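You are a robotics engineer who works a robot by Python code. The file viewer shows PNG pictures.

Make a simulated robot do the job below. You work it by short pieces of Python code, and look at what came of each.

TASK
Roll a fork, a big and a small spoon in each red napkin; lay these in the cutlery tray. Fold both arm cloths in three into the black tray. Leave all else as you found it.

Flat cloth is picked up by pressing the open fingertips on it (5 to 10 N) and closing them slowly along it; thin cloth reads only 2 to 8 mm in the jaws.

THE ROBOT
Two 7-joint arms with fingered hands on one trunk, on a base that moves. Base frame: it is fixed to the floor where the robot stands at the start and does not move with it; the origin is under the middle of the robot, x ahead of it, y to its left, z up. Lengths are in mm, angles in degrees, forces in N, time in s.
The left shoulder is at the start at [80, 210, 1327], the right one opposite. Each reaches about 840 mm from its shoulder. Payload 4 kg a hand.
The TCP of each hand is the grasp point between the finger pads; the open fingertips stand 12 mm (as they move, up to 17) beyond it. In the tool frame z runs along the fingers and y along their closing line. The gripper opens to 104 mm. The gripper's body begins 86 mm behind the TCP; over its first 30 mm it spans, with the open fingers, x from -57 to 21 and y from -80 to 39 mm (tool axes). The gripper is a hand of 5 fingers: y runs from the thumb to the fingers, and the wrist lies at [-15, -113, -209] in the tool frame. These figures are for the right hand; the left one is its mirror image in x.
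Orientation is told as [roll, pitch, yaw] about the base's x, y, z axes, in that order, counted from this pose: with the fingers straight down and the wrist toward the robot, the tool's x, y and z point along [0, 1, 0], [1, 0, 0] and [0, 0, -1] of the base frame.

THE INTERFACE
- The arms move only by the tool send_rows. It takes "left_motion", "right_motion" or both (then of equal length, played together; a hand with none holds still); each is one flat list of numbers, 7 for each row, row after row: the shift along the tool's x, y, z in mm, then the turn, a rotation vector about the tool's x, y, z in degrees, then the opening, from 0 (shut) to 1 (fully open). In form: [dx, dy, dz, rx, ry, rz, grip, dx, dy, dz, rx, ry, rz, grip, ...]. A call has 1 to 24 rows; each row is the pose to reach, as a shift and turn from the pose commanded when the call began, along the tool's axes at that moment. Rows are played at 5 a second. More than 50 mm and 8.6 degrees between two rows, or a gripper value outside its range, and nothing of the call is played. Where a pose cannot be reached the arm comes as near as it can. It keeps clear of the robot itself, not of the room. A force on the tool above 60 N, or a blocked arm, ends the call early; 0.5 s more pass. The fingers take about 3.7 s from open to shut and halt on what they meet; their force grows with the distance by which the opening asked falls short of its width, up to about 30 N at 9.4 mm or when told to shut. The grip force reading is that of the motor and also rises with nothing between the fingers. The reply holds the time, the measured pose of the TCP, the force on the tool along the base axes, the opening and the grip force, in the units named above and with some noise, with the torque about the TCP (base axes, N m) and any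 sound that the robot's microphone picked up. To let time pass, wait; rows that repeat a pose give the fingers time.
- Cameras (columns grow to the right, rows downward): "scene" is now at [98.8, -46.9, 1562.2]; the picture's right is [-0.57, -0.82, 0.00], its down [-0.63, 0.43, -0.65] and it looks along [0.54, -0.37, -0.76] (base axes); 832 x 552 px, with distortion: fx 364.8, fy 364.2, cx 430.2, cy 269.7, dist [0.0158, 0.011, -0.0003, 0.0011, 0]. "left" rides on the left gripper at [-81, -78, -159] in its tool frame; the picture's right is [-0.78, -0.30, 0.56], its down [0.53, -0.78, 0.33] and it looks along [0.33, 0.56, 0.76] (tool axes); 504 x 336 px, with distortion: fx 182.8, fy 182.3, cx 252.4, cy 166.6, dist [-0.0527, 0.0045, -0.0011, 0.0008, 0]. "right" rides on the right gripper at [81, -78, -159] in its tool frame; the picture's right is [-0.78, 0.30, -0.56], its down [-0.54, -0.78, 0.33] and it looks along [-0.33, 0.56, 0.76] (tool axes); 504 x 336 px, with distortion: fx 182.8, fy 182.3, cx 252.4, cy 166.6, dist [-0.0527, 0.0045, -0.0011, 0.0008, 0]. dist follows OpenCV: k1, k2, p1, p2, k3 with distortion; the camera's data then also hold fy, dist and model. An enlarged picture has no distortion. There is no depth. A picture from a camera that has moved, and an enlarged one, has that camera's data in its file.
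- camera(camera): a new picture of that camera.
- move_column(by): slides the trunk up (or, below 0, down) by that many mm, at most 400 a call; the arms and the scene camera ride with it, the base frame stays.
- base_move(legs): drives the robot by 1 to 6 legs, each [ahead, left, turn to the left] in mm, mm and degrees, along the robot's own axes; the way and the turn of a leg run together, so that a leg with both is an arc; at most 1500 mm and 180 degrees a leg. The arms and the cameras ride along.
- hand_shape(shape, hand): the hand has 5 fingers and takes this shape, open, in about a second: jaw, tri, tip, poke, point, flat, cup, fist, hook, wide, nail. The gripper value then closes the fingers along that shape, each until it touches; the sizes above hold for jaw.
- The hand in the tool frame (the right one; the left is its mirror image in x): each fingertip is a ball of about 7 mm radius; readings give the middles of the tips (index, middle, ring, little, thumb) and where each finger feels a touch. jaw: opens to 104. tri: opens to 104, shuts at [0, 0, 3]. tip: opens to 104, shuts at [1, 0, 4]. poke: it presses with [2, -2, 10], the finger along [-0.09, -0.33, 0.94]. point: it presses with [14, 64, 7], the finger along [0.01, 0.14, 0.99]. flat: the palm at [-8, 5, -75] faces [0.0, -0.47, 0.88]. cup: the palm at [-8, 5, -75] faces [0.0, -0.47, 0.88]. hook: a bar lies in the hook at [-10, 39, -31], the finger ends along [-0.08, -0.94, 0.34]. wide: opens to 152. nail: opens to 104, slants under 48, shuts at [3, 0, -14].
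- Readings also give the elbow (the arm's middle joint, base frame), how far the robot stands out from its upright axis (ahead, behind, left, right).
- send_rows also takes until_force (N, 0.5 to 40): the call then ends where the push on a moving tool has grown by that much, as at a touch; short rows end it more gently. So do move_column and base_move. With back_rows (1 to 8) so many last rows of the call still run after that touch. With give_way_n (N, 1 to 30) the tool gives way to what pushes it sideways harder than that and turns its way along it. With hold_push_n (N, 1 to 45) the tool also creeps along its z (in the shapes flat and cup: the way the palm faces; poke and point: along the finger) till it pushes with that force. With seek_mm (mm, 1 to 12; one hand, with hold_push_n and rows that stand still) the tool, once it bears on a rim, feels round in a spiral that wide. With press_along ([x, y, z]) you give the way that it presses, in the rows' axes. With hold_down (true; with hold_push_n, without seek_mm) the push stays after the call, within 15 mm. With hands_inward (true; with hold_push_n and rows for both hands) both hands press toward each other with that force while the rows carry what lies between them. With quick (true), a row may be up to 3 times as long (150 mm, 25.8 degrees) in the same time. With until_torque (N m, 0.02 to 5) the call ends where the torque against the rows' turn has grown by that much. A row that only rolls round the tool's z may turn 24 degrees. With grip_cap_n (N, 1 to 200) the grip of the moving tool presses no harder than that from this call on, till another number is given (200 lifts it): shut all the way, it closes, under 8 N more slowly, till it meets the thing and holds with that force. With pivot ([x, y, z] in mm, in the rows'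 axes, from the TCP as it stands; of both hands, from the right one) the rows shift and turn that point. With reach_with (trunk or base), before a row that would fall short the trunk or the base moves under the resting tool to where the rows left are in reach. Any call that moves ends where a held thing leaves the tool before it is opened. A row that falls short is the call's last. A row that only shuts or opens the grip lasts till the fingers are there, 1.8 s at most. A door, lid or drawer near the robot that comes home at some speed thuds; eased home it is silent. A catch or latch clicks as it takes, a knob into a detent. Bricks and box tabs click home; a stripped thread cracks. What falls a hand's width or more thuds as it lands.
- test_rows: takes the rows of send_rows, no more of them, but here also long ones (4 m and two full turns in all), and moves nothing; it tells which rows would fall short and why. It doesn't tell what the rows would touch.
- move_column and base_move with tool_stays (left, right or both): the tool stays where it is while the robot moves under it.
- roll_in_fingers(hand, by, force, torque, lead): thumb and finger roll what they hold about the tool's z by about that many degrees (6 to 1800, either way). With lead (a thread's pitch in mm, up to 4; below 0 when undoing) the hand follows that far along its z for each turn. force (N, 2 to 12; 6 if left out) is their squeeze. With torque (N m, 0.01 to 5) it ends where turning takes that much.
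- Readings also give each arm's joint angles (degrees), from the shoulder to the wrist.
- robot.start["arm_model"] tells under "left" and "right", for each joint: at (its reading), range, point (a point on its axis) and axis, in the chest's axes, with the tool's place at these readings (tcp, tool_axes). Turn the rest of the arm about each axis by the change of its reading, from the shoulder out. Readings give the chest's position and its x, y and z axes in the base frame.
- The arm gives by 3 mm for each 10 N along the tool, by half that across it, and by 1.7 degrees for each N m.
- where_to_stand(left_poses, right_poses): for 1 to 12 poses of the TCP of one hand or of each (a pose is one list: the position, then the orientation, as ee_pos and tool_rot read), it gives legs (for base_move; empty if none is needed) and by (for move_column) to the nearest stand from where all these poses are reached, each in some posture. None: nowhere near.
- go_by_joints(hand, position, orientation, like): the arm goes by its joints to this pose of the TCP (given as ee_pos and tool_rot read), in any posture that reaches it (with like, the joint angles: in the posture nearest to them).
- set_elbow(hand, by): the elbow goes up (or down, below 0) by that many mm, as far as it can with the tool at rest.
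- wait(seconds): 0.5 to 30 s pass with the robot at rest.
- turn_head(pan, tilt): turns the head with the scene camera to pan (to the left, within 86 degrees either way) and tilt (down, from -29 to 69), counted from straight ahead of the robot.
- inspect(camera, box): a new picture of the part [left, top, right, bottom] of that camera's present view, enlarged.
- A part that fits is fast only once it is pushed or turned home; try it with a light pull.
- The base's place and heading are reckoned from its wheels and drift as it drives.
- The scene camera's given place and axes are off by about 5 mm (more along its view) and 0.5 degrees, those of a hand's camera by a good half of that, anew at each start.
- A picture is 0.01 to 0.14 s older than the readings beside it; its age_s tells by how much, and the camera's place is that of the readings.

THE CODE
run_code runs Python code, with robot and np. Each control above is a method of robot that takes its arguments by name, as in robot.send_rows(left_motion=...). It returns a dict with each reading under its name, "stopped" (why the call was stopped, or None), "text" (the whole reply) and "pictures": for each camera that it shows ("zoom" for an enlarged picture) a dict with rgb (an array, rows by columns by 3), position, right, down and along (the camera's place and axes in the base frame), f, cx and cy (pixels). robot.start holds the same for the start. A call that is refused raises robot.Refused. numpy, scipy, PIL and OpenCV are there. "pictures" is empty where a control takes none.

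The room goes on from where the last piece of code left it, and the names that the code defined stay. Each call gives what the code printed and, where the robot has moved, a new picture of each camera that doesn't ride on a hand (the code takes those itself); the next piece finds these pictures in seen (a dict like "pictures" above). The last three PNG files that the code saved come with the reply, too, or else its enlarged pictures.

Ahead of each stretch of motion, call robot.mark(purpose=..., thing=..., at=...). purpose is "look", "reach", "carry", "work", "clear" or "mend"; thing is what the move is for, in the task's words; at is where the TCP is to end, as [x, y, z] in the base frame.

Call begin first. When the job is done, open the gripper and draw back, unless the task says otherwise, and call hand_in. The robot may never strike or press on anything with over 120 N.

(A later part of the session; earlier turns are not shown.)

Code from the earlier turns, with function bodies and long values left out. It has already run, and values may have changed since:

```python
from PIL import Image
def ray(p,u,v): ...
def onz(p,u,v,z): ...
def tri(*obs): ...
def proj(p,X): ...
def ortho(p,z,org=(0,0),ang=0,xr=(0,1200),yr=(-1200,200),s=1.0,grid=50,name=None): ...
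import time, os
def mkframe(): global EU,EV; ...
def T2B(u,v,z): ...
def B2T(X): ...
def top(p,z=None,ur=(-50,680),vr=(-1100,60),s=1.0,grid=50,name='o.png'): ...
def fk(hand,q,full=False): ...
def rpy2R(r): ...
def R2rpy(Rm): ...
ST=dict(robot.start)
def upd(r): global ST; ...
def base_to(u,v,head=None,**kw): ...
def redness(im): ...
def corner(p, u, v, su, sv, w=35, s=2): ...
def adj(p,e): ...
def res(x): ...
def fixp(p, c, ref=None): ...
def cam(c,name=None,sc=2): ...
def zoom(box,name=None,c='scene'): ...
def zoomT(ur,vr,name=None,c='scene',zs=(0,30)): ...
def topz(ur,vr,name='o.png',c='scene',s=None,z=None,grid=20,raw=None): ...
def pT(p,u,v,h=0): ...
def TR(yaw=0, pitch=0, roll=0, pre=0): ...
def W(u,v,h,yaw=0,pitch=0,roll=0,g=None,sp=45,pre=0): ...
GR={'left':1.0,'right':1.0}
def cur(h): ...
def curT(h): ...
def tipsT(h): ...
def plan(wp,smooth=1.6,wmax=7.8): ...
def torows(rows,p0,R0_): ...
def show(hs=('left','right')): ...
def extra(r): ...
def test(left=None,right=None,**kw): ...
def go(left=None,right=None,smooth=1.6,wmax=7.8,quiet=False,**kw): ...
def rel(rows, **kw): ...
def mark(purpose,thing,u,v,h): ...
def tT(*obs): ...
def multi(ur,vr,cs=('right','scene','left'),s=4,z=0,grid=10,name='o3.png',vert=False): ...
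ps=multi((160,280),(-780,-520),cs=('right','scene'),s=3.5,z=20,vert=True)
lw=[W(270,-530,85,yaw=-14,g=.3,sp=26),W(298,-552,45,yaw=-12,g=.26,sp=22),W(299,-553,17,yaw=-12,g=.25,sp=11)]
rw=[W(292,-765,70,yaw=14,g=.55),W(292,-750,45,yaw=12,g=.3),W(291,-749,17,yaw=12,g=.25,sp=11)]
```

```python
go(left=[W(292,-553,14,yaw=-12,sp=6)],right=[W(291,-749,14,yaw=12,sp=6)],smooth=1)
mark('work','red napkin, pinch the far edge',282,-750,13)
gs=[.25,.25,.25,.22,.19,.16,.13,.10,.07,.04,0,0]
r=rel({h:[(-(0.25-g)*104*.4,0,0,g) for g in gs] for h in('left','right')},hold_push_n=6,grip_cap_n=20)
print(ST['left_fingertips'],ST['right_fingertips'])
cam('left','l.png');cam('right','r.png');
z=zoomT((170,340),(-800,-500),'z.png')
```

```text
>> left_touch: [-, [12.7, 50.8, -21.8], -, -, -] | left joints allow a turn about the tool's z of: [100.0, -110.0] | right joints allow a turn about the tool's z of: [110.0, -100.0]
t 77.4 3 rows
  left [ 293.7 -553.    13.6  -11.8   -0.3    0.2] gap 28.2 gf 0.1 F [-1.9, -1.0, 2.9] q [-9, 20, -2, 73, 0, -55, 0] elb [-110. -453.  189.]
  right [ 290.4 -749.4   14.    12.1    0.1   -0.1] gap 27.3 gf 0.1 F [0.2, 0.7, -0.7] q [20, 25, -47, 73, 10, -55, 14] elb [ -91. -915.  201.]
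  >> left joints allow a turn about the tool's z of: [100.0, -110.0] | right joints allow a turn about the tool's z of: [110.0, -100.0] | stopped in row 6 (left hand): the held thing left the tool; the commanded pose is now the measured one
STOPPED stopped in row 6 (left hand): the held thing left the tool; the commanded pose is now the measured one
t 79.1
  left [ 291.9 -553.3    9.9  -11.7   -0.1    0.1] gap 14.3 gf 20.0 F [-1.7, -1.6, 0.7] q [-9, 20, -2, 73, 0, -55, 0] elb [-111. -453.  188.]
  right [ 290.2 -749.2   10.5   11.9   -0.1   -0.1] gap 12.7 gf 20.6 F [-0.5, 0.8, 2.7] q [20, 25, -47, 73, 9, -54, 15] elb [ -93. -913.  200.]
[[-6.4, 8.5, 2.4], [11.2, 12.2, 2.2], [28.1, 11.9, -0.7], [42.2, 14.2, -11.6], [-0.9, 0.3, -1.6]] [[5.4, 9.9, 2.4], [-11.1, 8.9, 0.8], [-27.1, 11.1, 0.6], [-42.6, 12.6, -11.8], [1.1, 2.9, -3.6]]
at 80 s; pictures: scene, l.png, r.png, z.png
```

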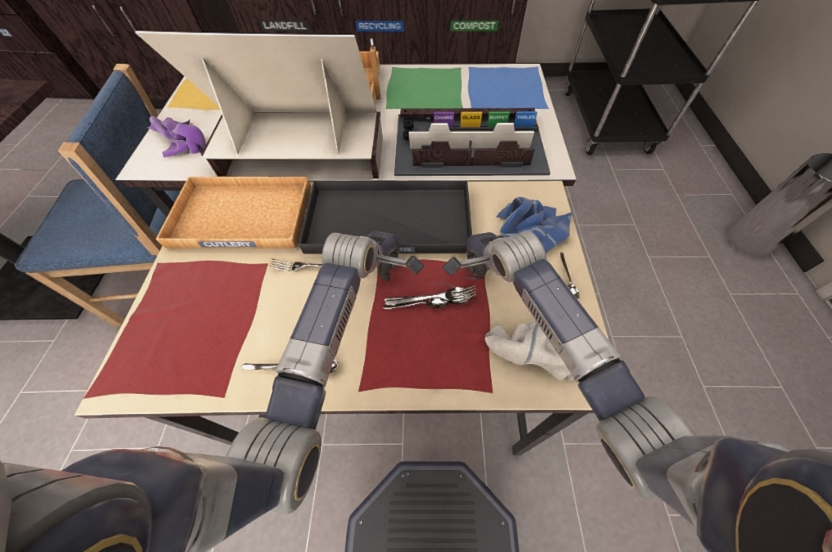

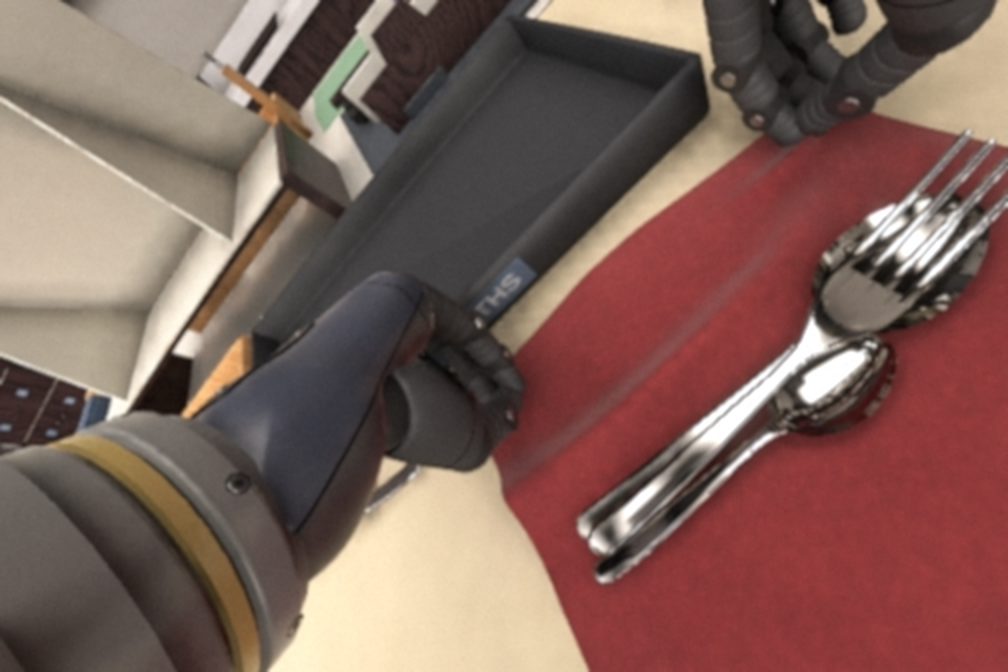

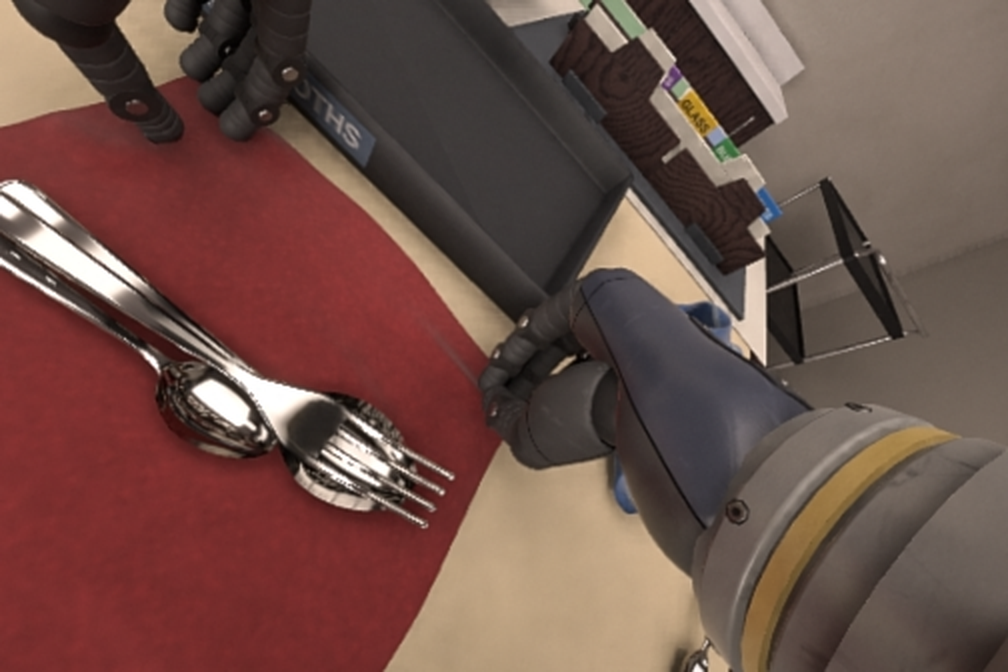

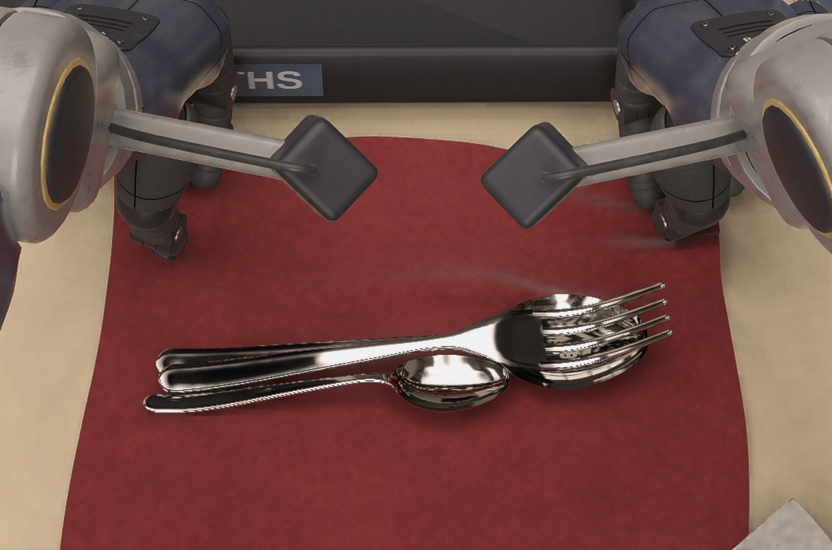

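```python
print(r['text'])
r=upd(robot.wait(seconds=0.5));print(r['text'])
cam('left','l.png');cam('right','r.png');
z=zoomT((170,340),(-800,-500),'z.png')
```

```text
clock: 79.1
left_ee_pos: [707.8, -585.9, 859.9]
left_tool_rot: [0.1, -0.1, -36.8]
left_wrist_force: [-1.7, -1.6, 0.7]
left_torque: [0.27, -0.12, -0.12]
left_finger_gap: 14.3
left_finger_force: 20.0
left_shape: jaw
left_fingertips: [[-6.4, 8.5, 2.4], [11.2, 12.2, 2.2], [28.1, 11.9, -0.7], [42.2, 14.2, -11.6], [-0.9, 0.3, -1.6]]
left_joint angles: [-9.3, 19.6, -2.5, 72.6, 0.5, -55.1, 0.4]
left_elbow: [385.0, -324.0, 1038.0]
right_ee_pos: [623.3, -762.6, 860.5]
right_tool_rot: [-0.1, -0.1, -13.2]
right_wrist_force: [-0.5, 0.8, 2.7]
right_torque: [-0.04, 0.03, 0.15]
right_finger_gap: 12.7
right_finger_force: 20.6
right_shape: jaw
right_fingertips: [[5.4, 9.9, 2.4], [-11.1, 8.9, 0.8], [-27.1, 11.1, 0.6], [-42.6, 12.6, -11.8], [1.1, 2.9, -3.6]]
right_joint angles: [20.1, 25.0, -46.9, 72.7, 9.0, -54.0, 14.8]
right_elbow: [207.0, -749.0, 1050.0]
left joints allow a turn about the tool's z of: [100.0, -110.0]
right joints allow a turn about the tool's z of: [110.0, -100.0]
trunk travel left (down, up): [-703.0, 137.0]
robot x, y, heading: [153.3, -434.4, -25.2]
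stands out: [620.0, 270.0, 280.0, 330.0]
chest position: [157.7, -434.7, 1327.5]
chest axes: [[0.9032, -0.4291, -0.0022], [0.4291, 0.9033, 0.0001], [0.0019, -0.0011, 1.0]]
head pan, tilt: [0.0, 56.1]
stopped in row 6 (left hand): the held thing left the tool; the commanded pose is now the measured one
clock: 81.1
left_ee_pos: [708.2, -586.3, 861.9]
left_tool_rot: [0.1, -0.3, -36.8]
left_wrist_force: [-2.0, -1.4, 3.5]
left_mean force: [-2.05, -1.29, 3.48]
left_torque: [0.29, -0.16, -0.14]
left_finger_gap: 18.0
left_finger_force: 0.0
left_shape: jaw
left_fingertips: [[-5.8, 17.3, 3.8], [10.9, 15.1, 3.9], [28.4, 16.0, 0.0], [43.7, 17.2, -11.7], [0.5, -16.5, 2.3]]
left_touch: [-, -, -, -, [-4.2, -19.5, 12.3]]
left_joint angles: [-9.3, 19.7, -2.5, 72.7, 0.6, -55.1, 0.4]
left_elbow: [386.0, -324.0, 1039.0]
right_ee_pos: [623.3, -762.7, 861.8]
right_tool_rot: [-0.1, -0.2, -13.2]
right_wrist_force: [-0.1, 0.5, 4.3]
right_mean force: [-0.11, 0.42, 4.34]
right_torque: [-0.03, 0.03, 0.14]
right_finger_gap: 5.0
right_finger_force: 0.7
right_shape: jaw
right_fingertips: [[5.7, 7.9, 3.0], [-10.9, 8.1, 2.9], [-27.0, 4.0, 0.3], [-43.4, 6.0, -12.0], [-0.3, -8.3, 1.7]]
right_touch: [-, -, -, -, [3.6, -11.2, 12.7]]
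right_joint angles: [20.1, 25.1, -46.8, 72.7, 9.0, -54.1, 14.8]
right_elbow: [207.0, -749.0, 1050.0]
trunk travel left (down, up): [-703.0, 137.0]
robot x, y, heading: [153.3, -434.4, -25.2]
stands out: [620.0, 270.0, 280.0, 330.0]
chest position: [157.1, -434.4, 1327.6]
chest axes: [[0.9032, -0.4291, -0.0016], [0.4291, 0.9032, 0.0001], [0.0014, -0.0008, 1.0]]
head pan, tilt: [0.0, 56.1]
at 81 s; pictures: scene, l.png, r.png, z.png
```

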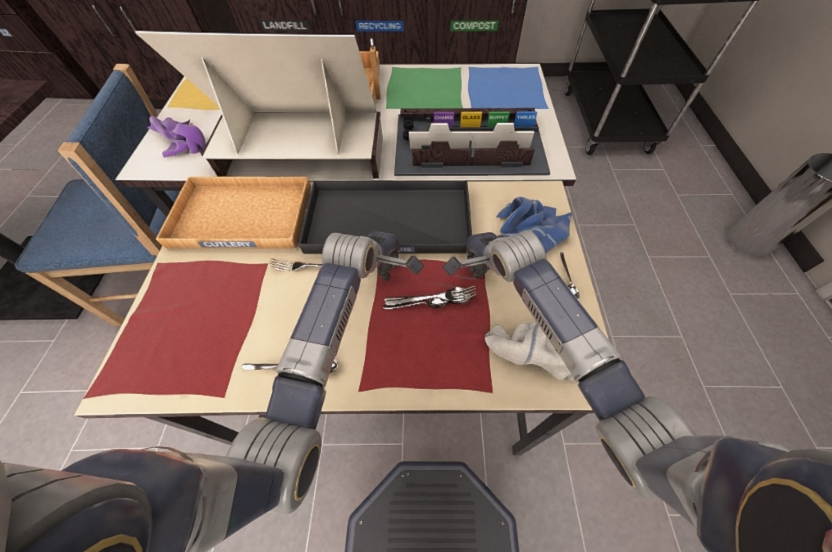

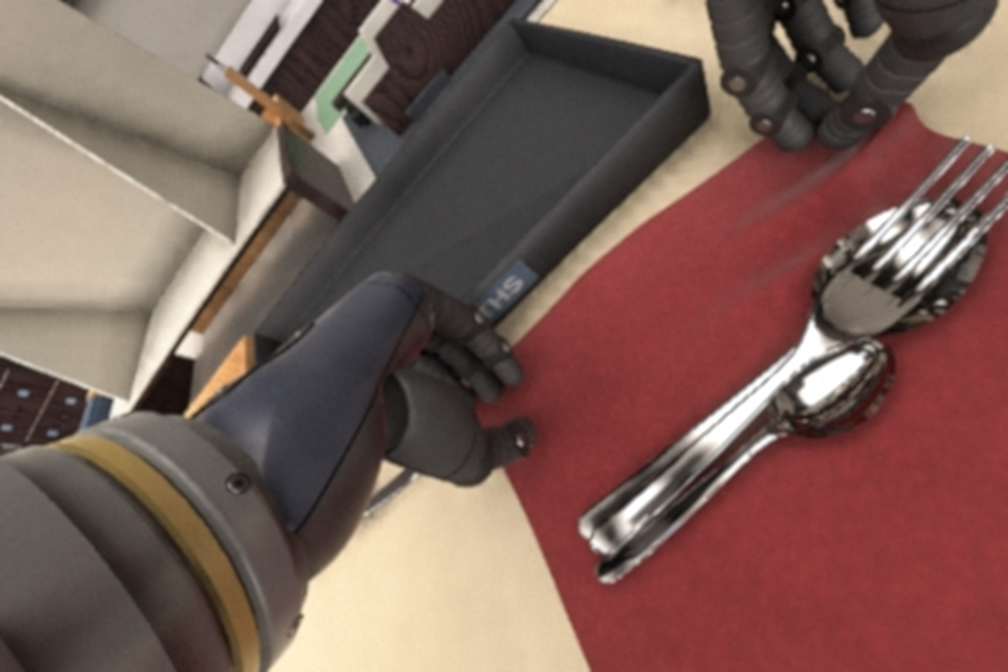

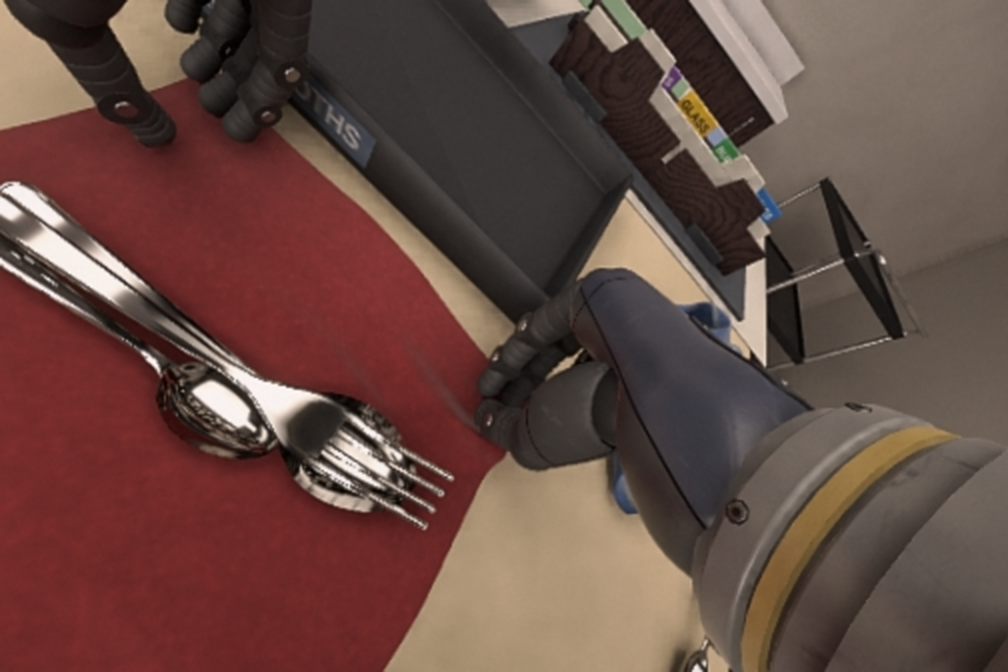

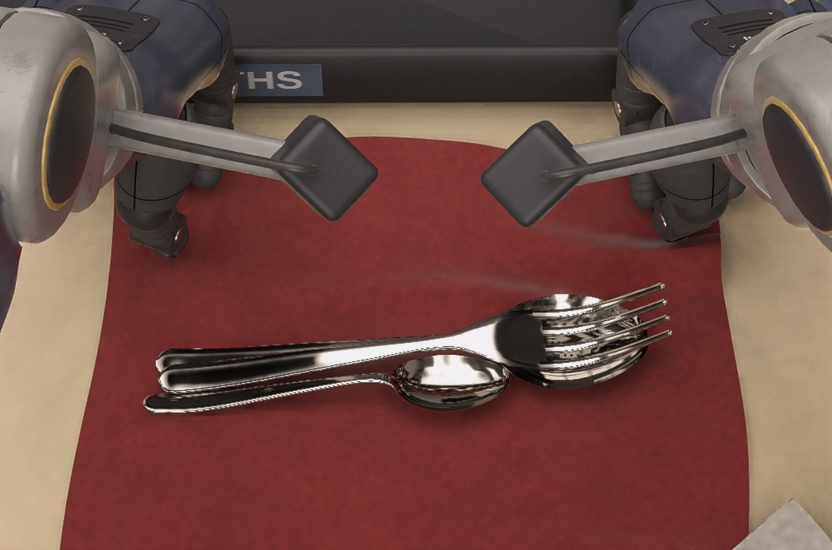

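```python
mark('mend','red napkin, pinch the far edge',286,-553,12)
go(left=[W(291,-553,18,yaw=-12,pitch=1,sp=6,g=.19),dict(W(285,-553,18,yaw=-12,pitch=2,g=.38),rows=3.5),W(285,-553,13,yaw=-12,pitch=2,sp=5)],
   right=[W(290,-749,18,yaw=12,pitch=1,sp=6,g=.1),W(285,-752,19,yaw=12,pitch=2,g=.3),W(285,-752,18,yaw=12,pitch=2,g=.38)],smooth=1)
r=rel({'left':[(0,0,0,.38)]*4},hold_push_n=7)
print(ST['left_fingertips']);print(tipsT('left'))
p=zoom([0,0,210,140],'r.png',c='right')
```

```text
>> left joints allow a turn about the tool's z of: [100.0, -110.0] | right joints allow a turn about the tool's z of: [110.0, -100.0]
t 83.0 7 rows
  left [ 285.2 -552.9   12.6  -12.2    1.7    0.1] gap 39.4 gf 0.1 F [-0.5, -0.8, 4.1] q [-9, 20, -3, 74, 1, -58, 0] elb [-110. -452.  189.]
  right [ 285.  -751.7   16.3   11.9    1.9   -0. ] gap 38.8 gf 0.0 F [-0.1, 1.1, 1.6] q [20, 26, -47, 74, 10, -58, 14] elb [ -90. -914.  201.]
  >> left_mean force: [-1.28, -0.94, 6.16] | right_mean force: [-0.17, 1.21, 1.65] | left joints allow a turn about the tool's z of: [100.0, -110.0]
t 84.2
  left [ 285.4 -553.4   12.6  -12.4    1.4    0.1] gap 39.7 gf 0.1 F [-1.1, -0.1, 7.0] q [-9, 20, -3, 74, 1, -58, 0] elb [-110. -452.  188.]
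[[-6.3, 27.3, 4.1], [11.3, 27.4, 3.8], [28.5, 27.1, 0.4], [42.9, 29.1, -11.8], [-0.5, -28.3, 3.7]]
[[ 310.6 -565.4    7.8]
 [ 314.5 -548.2    8.2]
 [ 317.9 -531.4   11.6]
 [ 323.2 -517.8   23.8]
 [ 257.5 -547.8    9.6]]
at 84 s; pictures: scene, r.png
```

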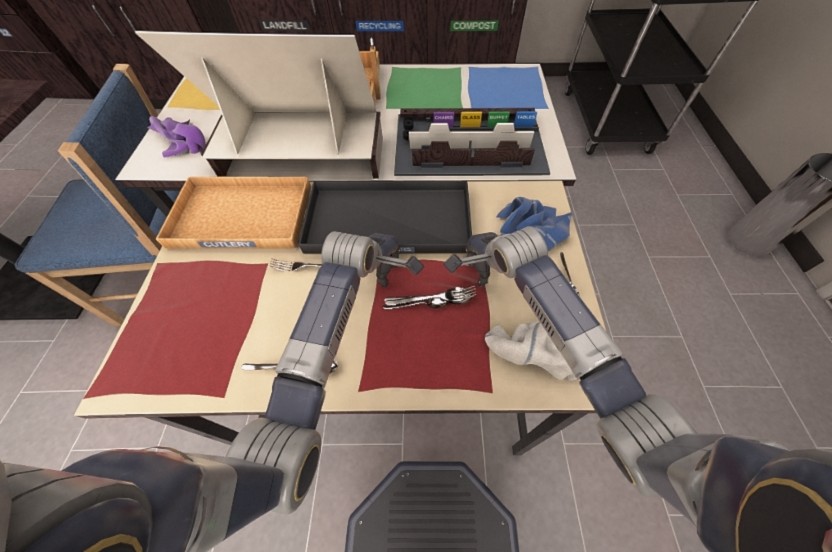

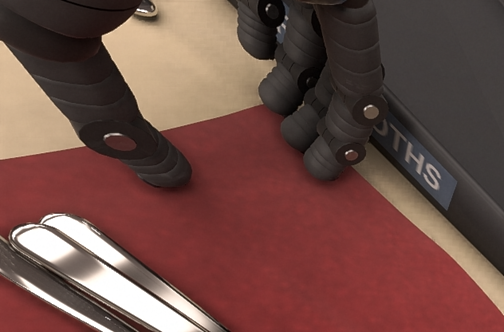

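```python
r=rel({'left':[(0,0,0,0),(0,0,0,0)]},hold_push_n=7,grip_cap_n=7)
print(ST['left_fingertips']);print(tipsT('left'))
time.sleep(1)
p=zoom([0,0,210,140],'r.png',c='right');p=zoom([130,90,380,260],'l.png',c='left')
z=zoomT((170,340),(-800,-500),'z.png')
```

```text
>> left_mean force: [-1.49, -1.03, 6.06] | right_mean force: [-0.38, 1.17, 2.04] | left joints allow a turn about the tool's z of: [100.0, -110.0]
t 87.0
  left [ 284.9 -553.2   11.8  -12.4    1.8    0.1] gap 0.0 gf 6.9 F [-1.9, -0.9, 6.8] q [-9, 20, -3, 73, 1, -58, 0] elb [-110. -452.  189.]
[[-5.4, 2.2, 3.6], [11.1, -2.0, 2.6], [28.3, -0.5, 0.5], [43.1, 2.6, -11.8], [1.2, -4.8, 2.9]]
[[ 285.8 -558.9    8.1]
 [ 285.3 -541.9    9.3]
 [ 290.5 -525.4   11.4]
 [ 297.  -511.7   23.6]
 [ 280.4 -551.     9.1]]
at 87 s; pictures: scene, r.png, l.png, z.png
```

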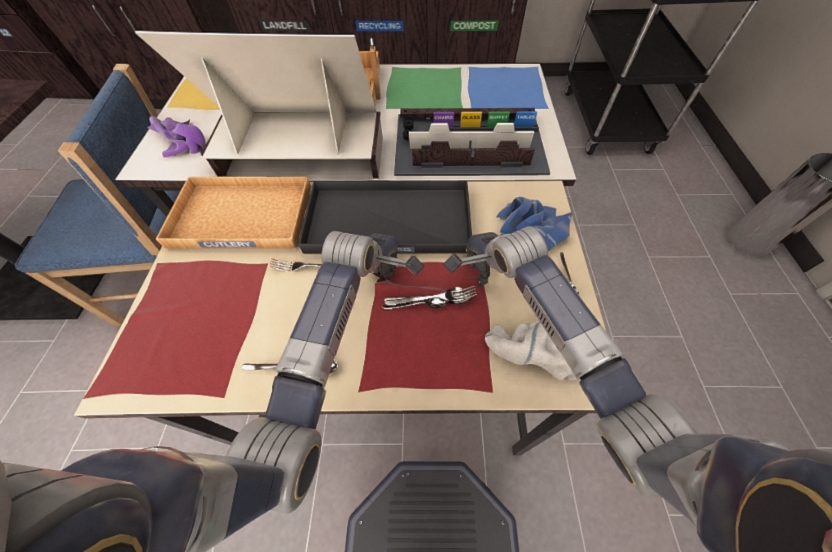

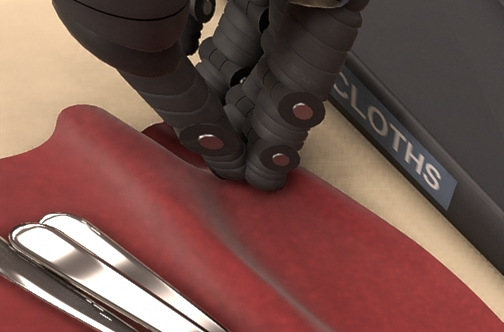

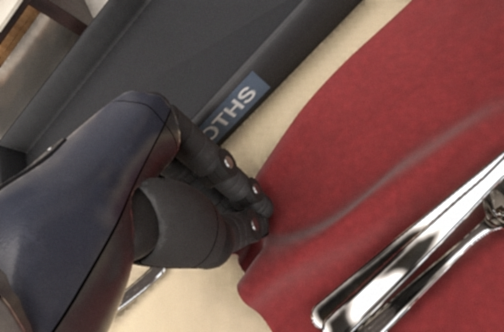

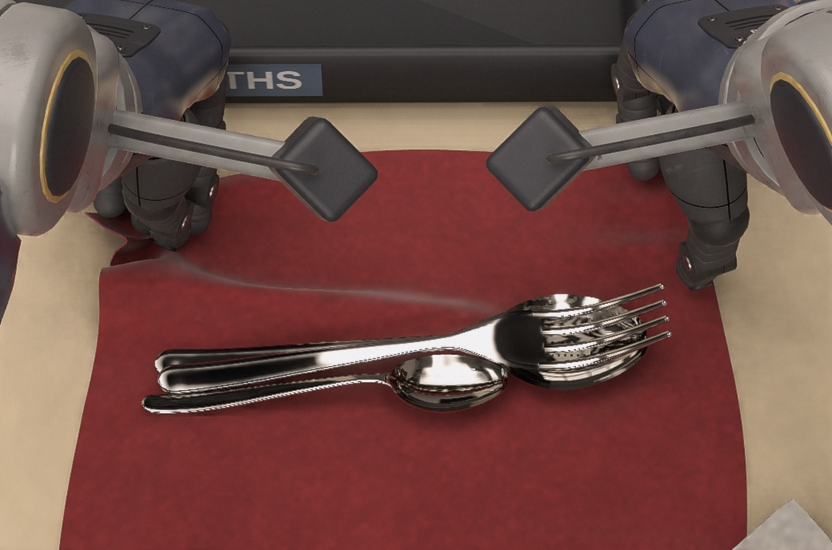

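```python
mark('work','red napkin, pinch the far edge',262,-757,12)
go(right=[W(285,-752,12.5,yaw=12,pitch=.8,sp=4)],smooth=1)
r=rel({'right':[(0,0,0,.38)]*3},hold_push_n=9)
print(tipsT('right'))
c,s=np.cos(np.radians(12)),np.sin(np.radians(12))
r=rel({'right':[(-d*c,-d*s,0,0) for d in np.linspace(2,23,12)]+[(-23*c,-23*s,0,0)]},hold_push_n=9,grip_cap_n=7)
print(ST['right_fingertips']);print(tipsT('right'))
time.sleep(1)
p=zoom([294,0,504,140],'l.png',c='left');p=zoom([130,90,380,260],'r.png',c='right')
z=zoomT((170,340),(-800,-500),'z.png')
```

```text
>> right joints allow a turn about the tool's z of: [110.0, -100.0]
t 88.2 2 rows
  right [ 285.1 -751.9   12.8   12.4    1.    -0.2] gap 38.8 gf 0.0 F [-0.6, 1.8, 2.9] q [20, 25, -47, 74, 10, -56, 14] elb [ -94. -914.  200.]
  >> left_mean force: [-1.31, -1.3, 5.88] | right_mean force: [-1.39, 0.95, 6.67] | right_touch: [[9.9, 27.3, 12.5], -, -, -, -] | right joints allow a turn about the tool's z of: [110.0, -100.0]
t 89.4
  right [ 286.1 -751.5   12.5   12.3    0.4   -0.2] gap 38.8 gf 0.1 F [-1.5, 0.6, 9.4] q [20, 25, -47, 73, 10, -55, 14] elb [ -94. -914.  200.]
[[ 310.6 -740.3    8.3]
 [ 314.  -757.3    8.9]
 [ 319.2 -771.9   13. ]
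 [ 323.8 -787.3   24.2]
 [ 259.2 -757.2   10.4]]
  >> right joints allow a turn about the tool's z of: [120.0, -110.0]
t 92.1
  right [ 264.6 -754.6   12.5   12.4    0.5   -0. ] gap 0.0 gf 7.0 F [1.8, 1.3, 9.6] q [24, 20, -47, 78, 8, -56, 11] elb [-118. -909.  191.]
[[6.9, 3.1, 3.5], [-11.7, 0.4, 3.4], [-26.9, 0.7, 1.5], [-42.9, 2.4, -12.5], [0.0, -8.8, 1.8]]
[[ 266.1 -747.2    9. ]
 [ 267.5 -766.     9.1]
 [ 271.  -780.8   11. ]
 [ 276.2 -796.    25. ]
 [ 256.  -756.5   10.8]]
at 92 s; pictures: scene, l.png, r.png, z.png
```

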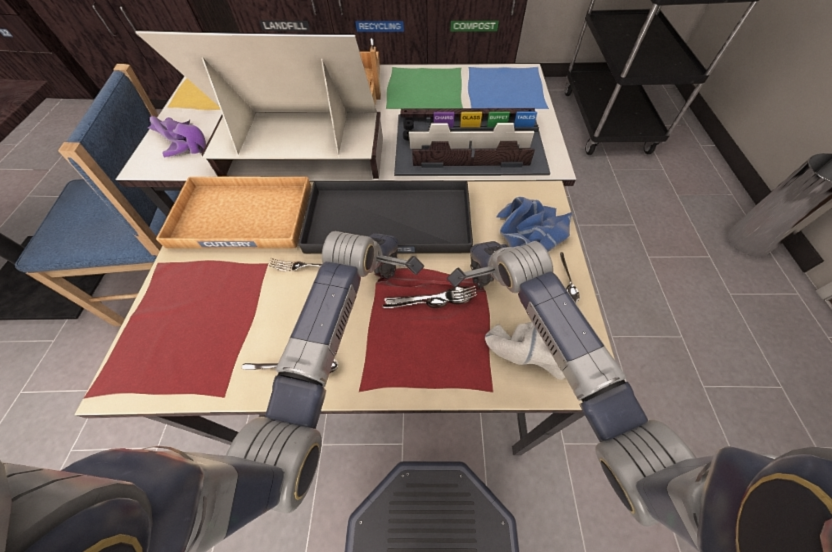

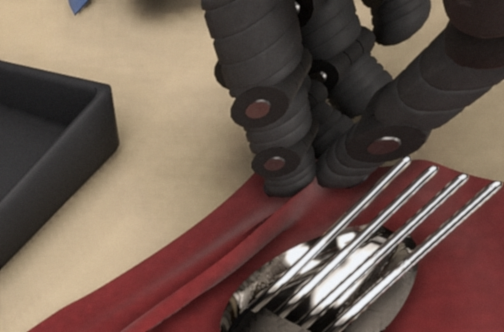

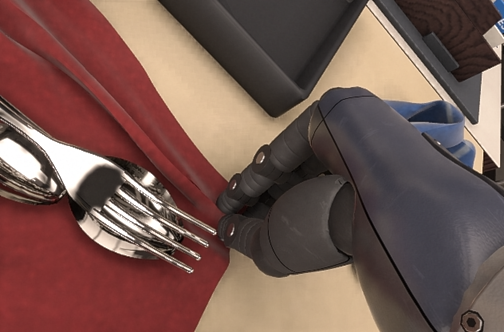

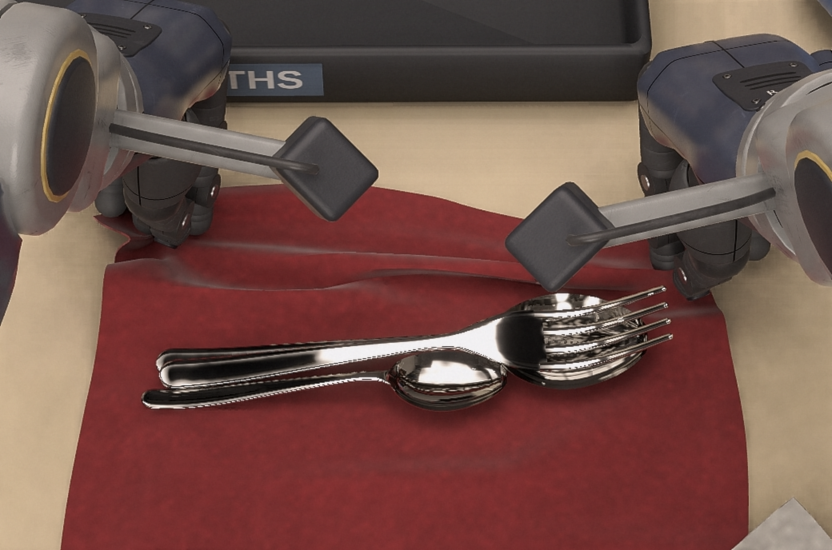

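```python
mark('work','red napkin, fold the far edge over the cutlery',262,-755,30)
r=rel({h:[(0,0,d,0) for d in (3,7,12,17,20)] for h in('left','right')})
print(ST['left_fingertips'],ST['right_fingertips'])
time.sleep(1)
p=zoom([294,0,504,140],'l.png',c='left');p=zoom([0,0,270,180],'r.png',c='right')
z=zoomT((170,340),(-800,-500),'z.png')
```

```text
>> left joints allow a turn about the tool's z of: [100.0, -110.0] | right joints allow a turn about the tool's z of: [130.0, -120.0]
t 93.6
  left [ 284.4 -552.5   28.7  -12.2    1.9    0.2] gap 0.0 gf 3.3 F [-0.8, -0.4, -1.6] q [-9, 20, -3, 76, 1, -61, 0] elb [-108. -452.  189.]
  right [ 263.3 -756.3   27.2   12.2    1.    -0. ] gap 0.0 gf 7.4 F [-0.1, -0.2, 0.6] q [24, 20, -46, 81, 8, -60, 11] elb [-116. -910.  192.]
[[-7.2, 4.5, 4.5], [11.4, 2.2, 3.1], [28.2, 3.6, -0.2], [43.0, 4.8, -12.4], [-0.4, -4.6, 2.6]] [[6.9, 3.1, 3.5], [-10.2, 0.4, 4.4], [-26.9, 0.7, 1.5], [-42.9, 2.4, -12.5], [0.0, -8.8, 1.8]]
at 95 s; pictures: scene, l.png, r.png, z.png
```

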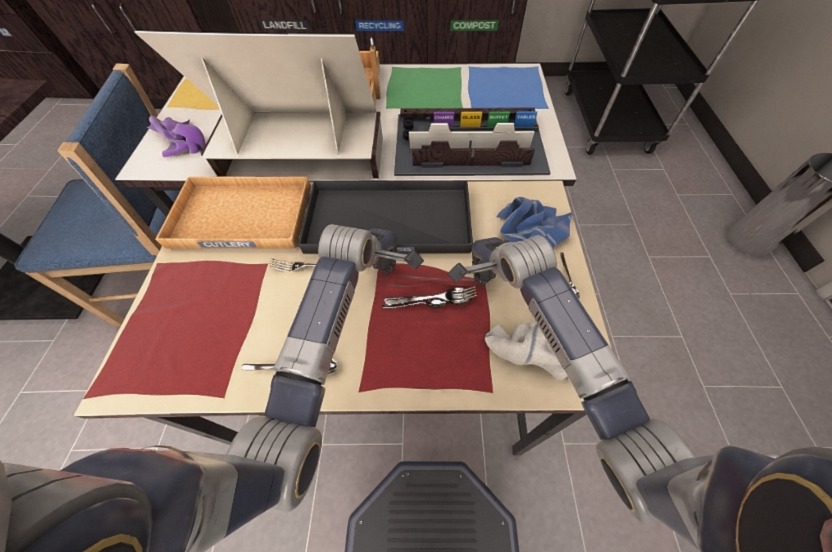

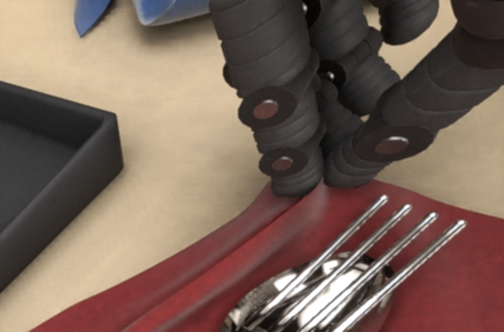

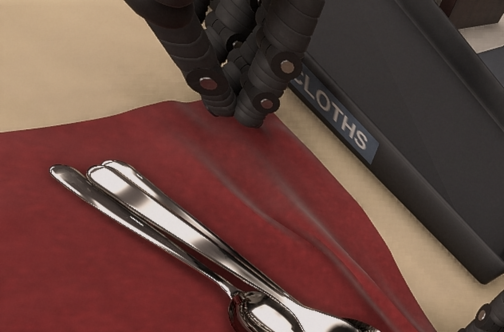

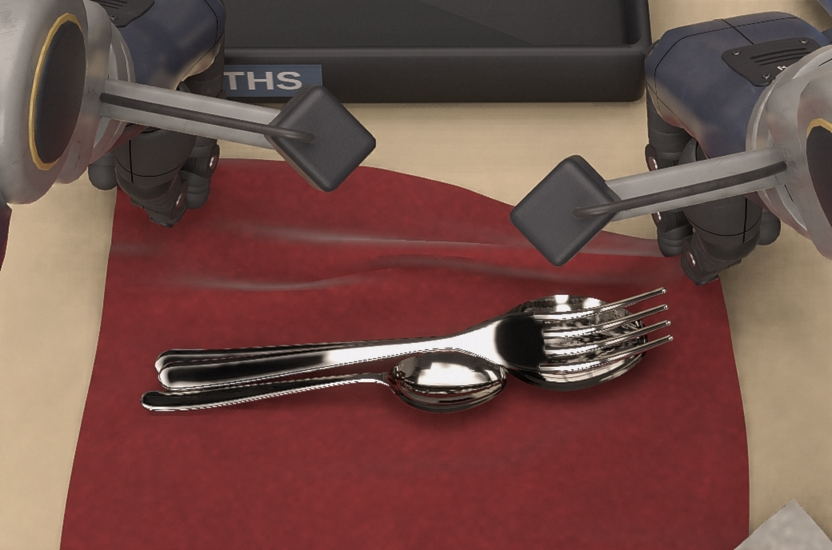

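```python
ps=multi((180,350),(-800,-490),cs=('left','scene','right'),s=2.2,z=0,vert=True,grid=20)
```

```text
cams [array([ 192.8, -618.5,  193.8]), array([-160.5, -644.8,  696.3]), array([ 170.3, -693.8,  192. ])]
at 96 s; pictures: o3.png
```

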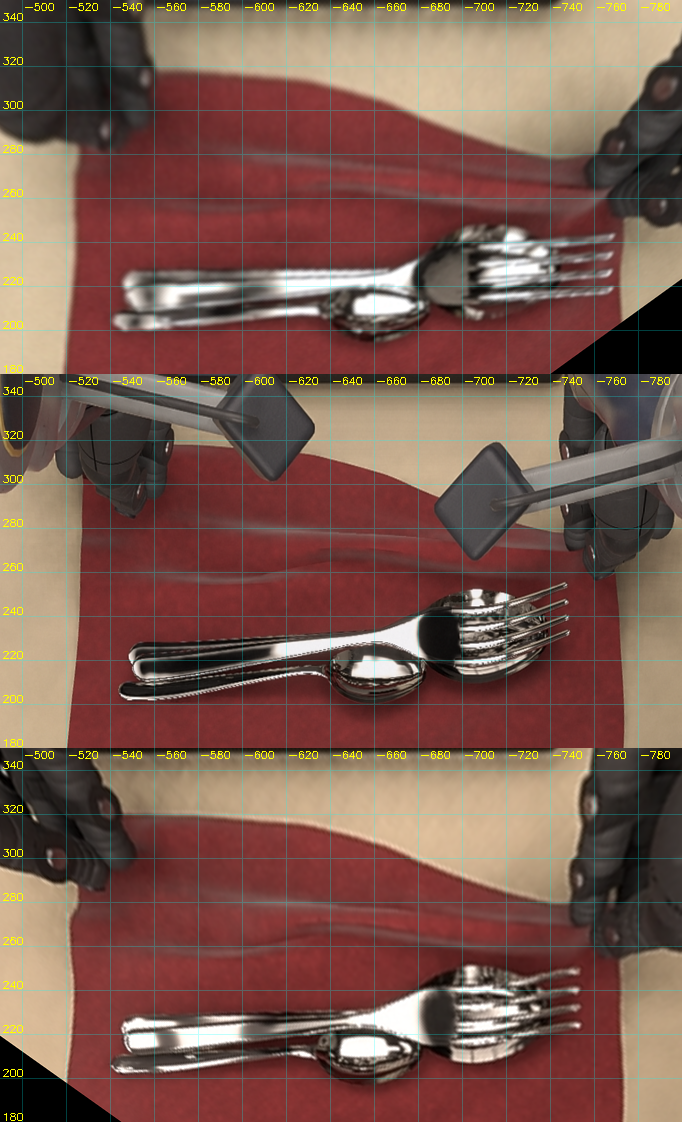

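```python
def pinch(hs,dist=23,push=9,cap=7,n=12,mode=-1):
    # mode -1: thumb stays, +1: fingers stay, 0: both move
    r=rel({h:[(0,0,0,GR[h])]*3 for h in hs},hold_push_n=push)
    for h in hs: print(tipsT(h)[[0,1,4]].round(1).tolist())
    rows={}
    for h in hs:
        a=np.radians(curT(h)[3]);c,s=np.cos(a)*mode,np.sin(a)*mode
        rows[h]=[(d*c,d*s,0,0) for d in np.linspace(dist/n,dist,n)]+[(dist*c,dist*s,0,0)]
    r=rel(rows,hold_push_n=push,grip_cap_n=cap)
    for h in hs: print(h,ST[h+'_fingertips'])
    return r
mark('mend','red napkin, pinch the far edge',262,-549,12)
go(left=[dict(W(285,-553,20,yaw=-12,pitch=.8,g=.38),rows=6),W(285,-553,12.5,yaw=-12,pitch=.8,sp=5)],smooth=1)
pinch(['left'])
time.sleep(1)
p=zoom([0,0,270,180],'r.png',c='right')
z=zoomT((170,340),(-800,-500),'z.png')
```

```text
>> left joints allow a turn about the tool's z of: [100.0, -110.0]
t 98.1 9 rows
  left [ 285.1 -553.6   12.8  -12.     0.9    0. ] gap 38.4 gf 0.2 F [-0.3, 0.2, 2.6] q [-9, 19, -3, 74, 1, -57, 0] elb [-114. -453.  188.]
  >> left_mean force: [-0.89, 0.48, 5.64] | right_mean force: [-0.07, -0.26, 0.5] | left joints allow a turn about the tool's z of: [100.0, -110.0]
t 99.2
  left [ 286.4 -553.9   11.8  -12.     0.4    0. ] gap 40.0 gf 0.2 F [-0.9, 0.8, 6.6] q [-9, 19, -3, 74, 1, -56, 0] elb [-114. -452.  188.]
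[[310.8, -564.6, 8.6], [314.5, -549.3, 8.6], [259.0, -549.2, 9.0]]
  >> left_touch: [-, -, -, -, [-3.6, -11.3, 12.9]] | left joints allow a turn about the tool's z of: [110.0, -120.0]
t 102.2
  left [ 265.8 -549.6   12.5  -11.9    0.2   -0.2] gap 0.0 gf 6.8 F [1.7, -1.7, 8.9] q [-9, 15, -3, 79, 1, -57, 0] elb [-135. -448.  183.]
left [[-6.5, 7.0, 4.2], [10.6, 3.7, 4.0], [28.6, 0.0, -0.2], [43.1, 2.0, -12.6], [0.4, -7.5, 3.1]]
at 102 s; pictures: scene, r.png, z.png
```

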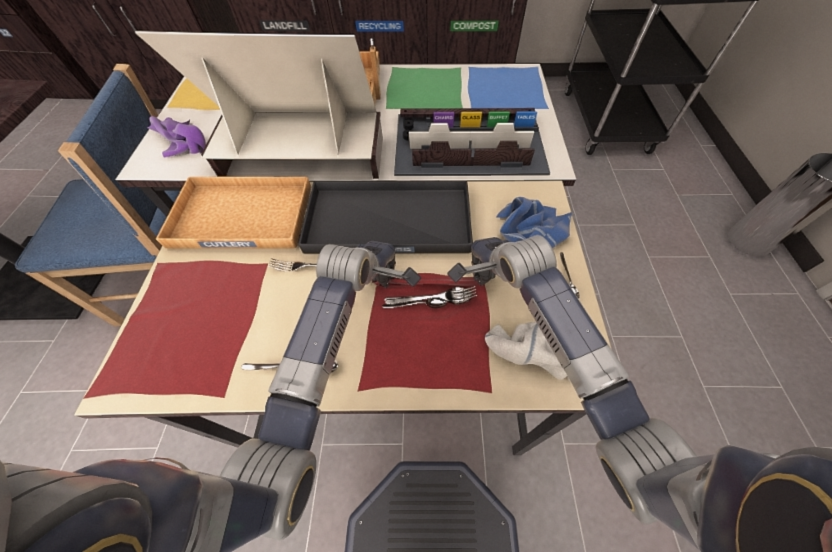

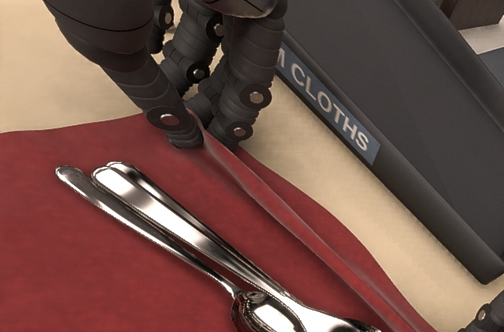

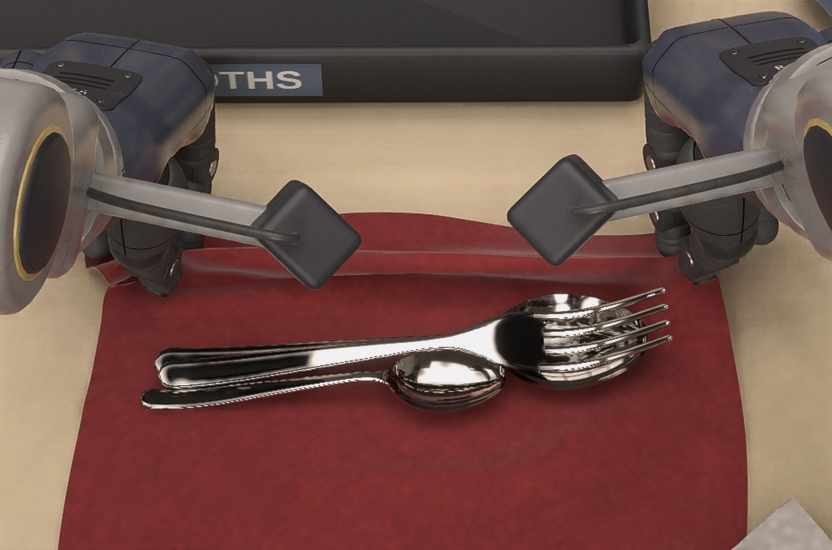

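```python
mark('work','red napkin, fold the far edge over the cutlery',215,-755,62)
go(left=[W(262,-550,35,yaw=-12,sp=8,g=0),W(245,-550,54,yaw=-12,sp=8),W(215,-550,60,yaw=-12,pitch=-5,sp=8)],
   right=[W(262,-756,42,yaw=12,sp=8,g=0),W(247,-756,58,yaw=12,sp=8),W(217,-756,64,yaw=12,pitch=-5,sp=8)],grip_cap_n=10)
print(ST['left_fingertips'],ST['right_fingertips'])
time.sleep(1)
cam('left','l.png');cam('right','r.png');
z=zoomT((100,320),(-800,-500),'z.png')
```

```text
>> left joints allow a turn about the tool's z of: [200.0, -180.0] | right joints allow a turn about the tool's z of: [180.0, -200.0]
t 104.8 12 rows
  left [ 212.8 -548.9   54.2  -11.9   -3.9    0. ] gap 0.0 gf 10.2 F [-1.3, -2.0, -0.8] q [-10, 4, -3, 98, -1, -60, 2] elb [-192. -439.  177.]
  right [ 216.9 -755.8   63.8   12.    -5.     0.1] gap 0.0 gf 9.8 F [0.1, -0.5, -0.4] q [30, 6, -46, 98, 1, -61, 5] elb [-186. -881.  178.]
[[-6.5, 7.0, 4.2], [10.5, 2.4, 4.5], [28.6, 0.0, -0.2], [43.1, 2.0, -12.6], [0.3, -5.4, 4.3]] [[6.3, 1.4, 4.1], [-11.2, -0.1, 4.5], [-26.9, 0.7, 1.5], [-42.9, 2.4, -12.5], [0.0, -8.8, 1.8]]
at 105 s; pictures: scene, l.png, r.png, z.png
```

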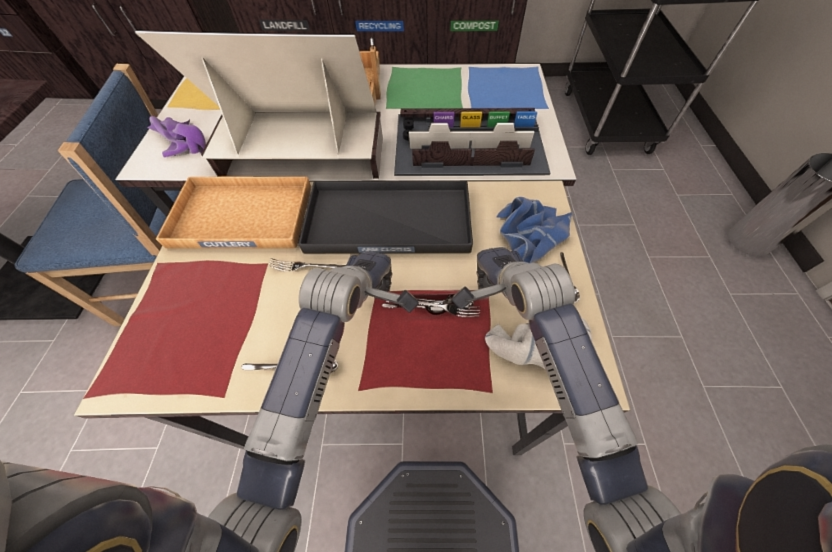

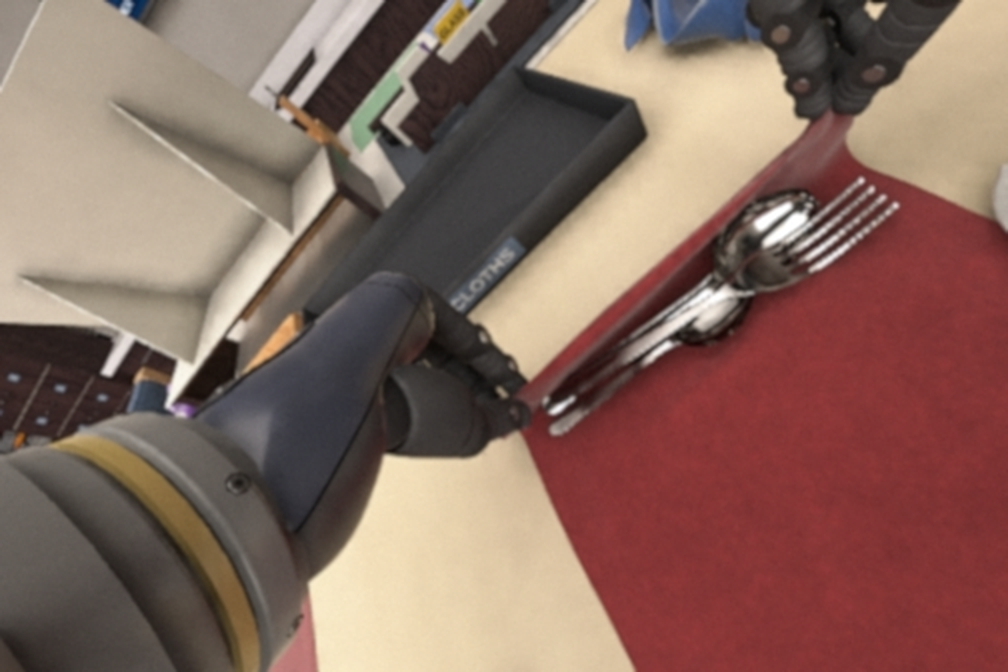

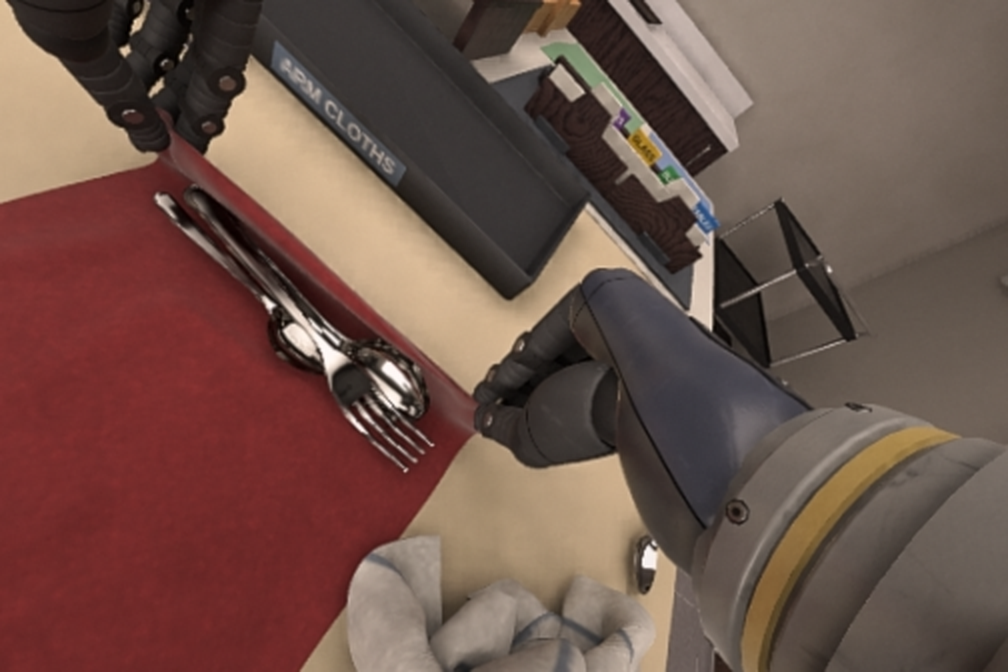

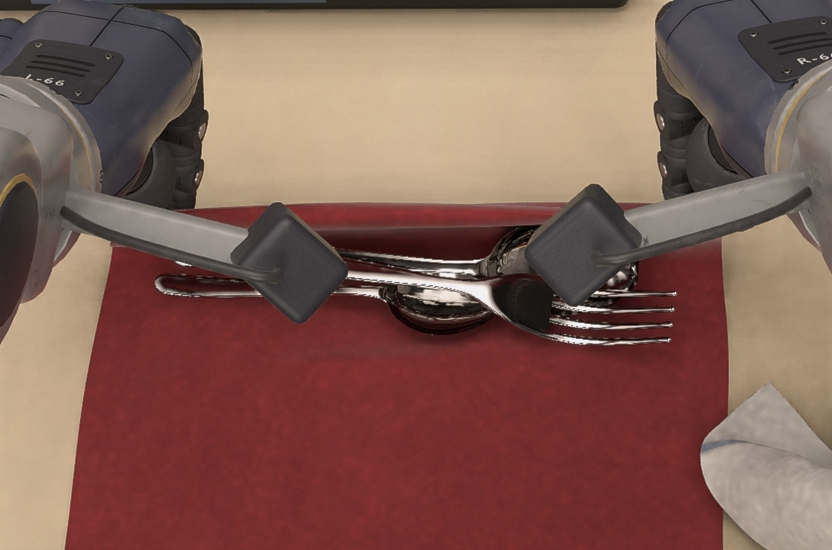

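```python
ps=multi((130,280),(-800,-490),cs=('left','scene','right'),s=2.4,z=10,vert=True,grid=20)
```

```text
cams [array([ 105.7, -611.7,  211.1]), array([-161.4, -644.6,  696.4]), array([ 108.2, -696.7,  219.8])]
at 105 s; pictures: o3.png
```

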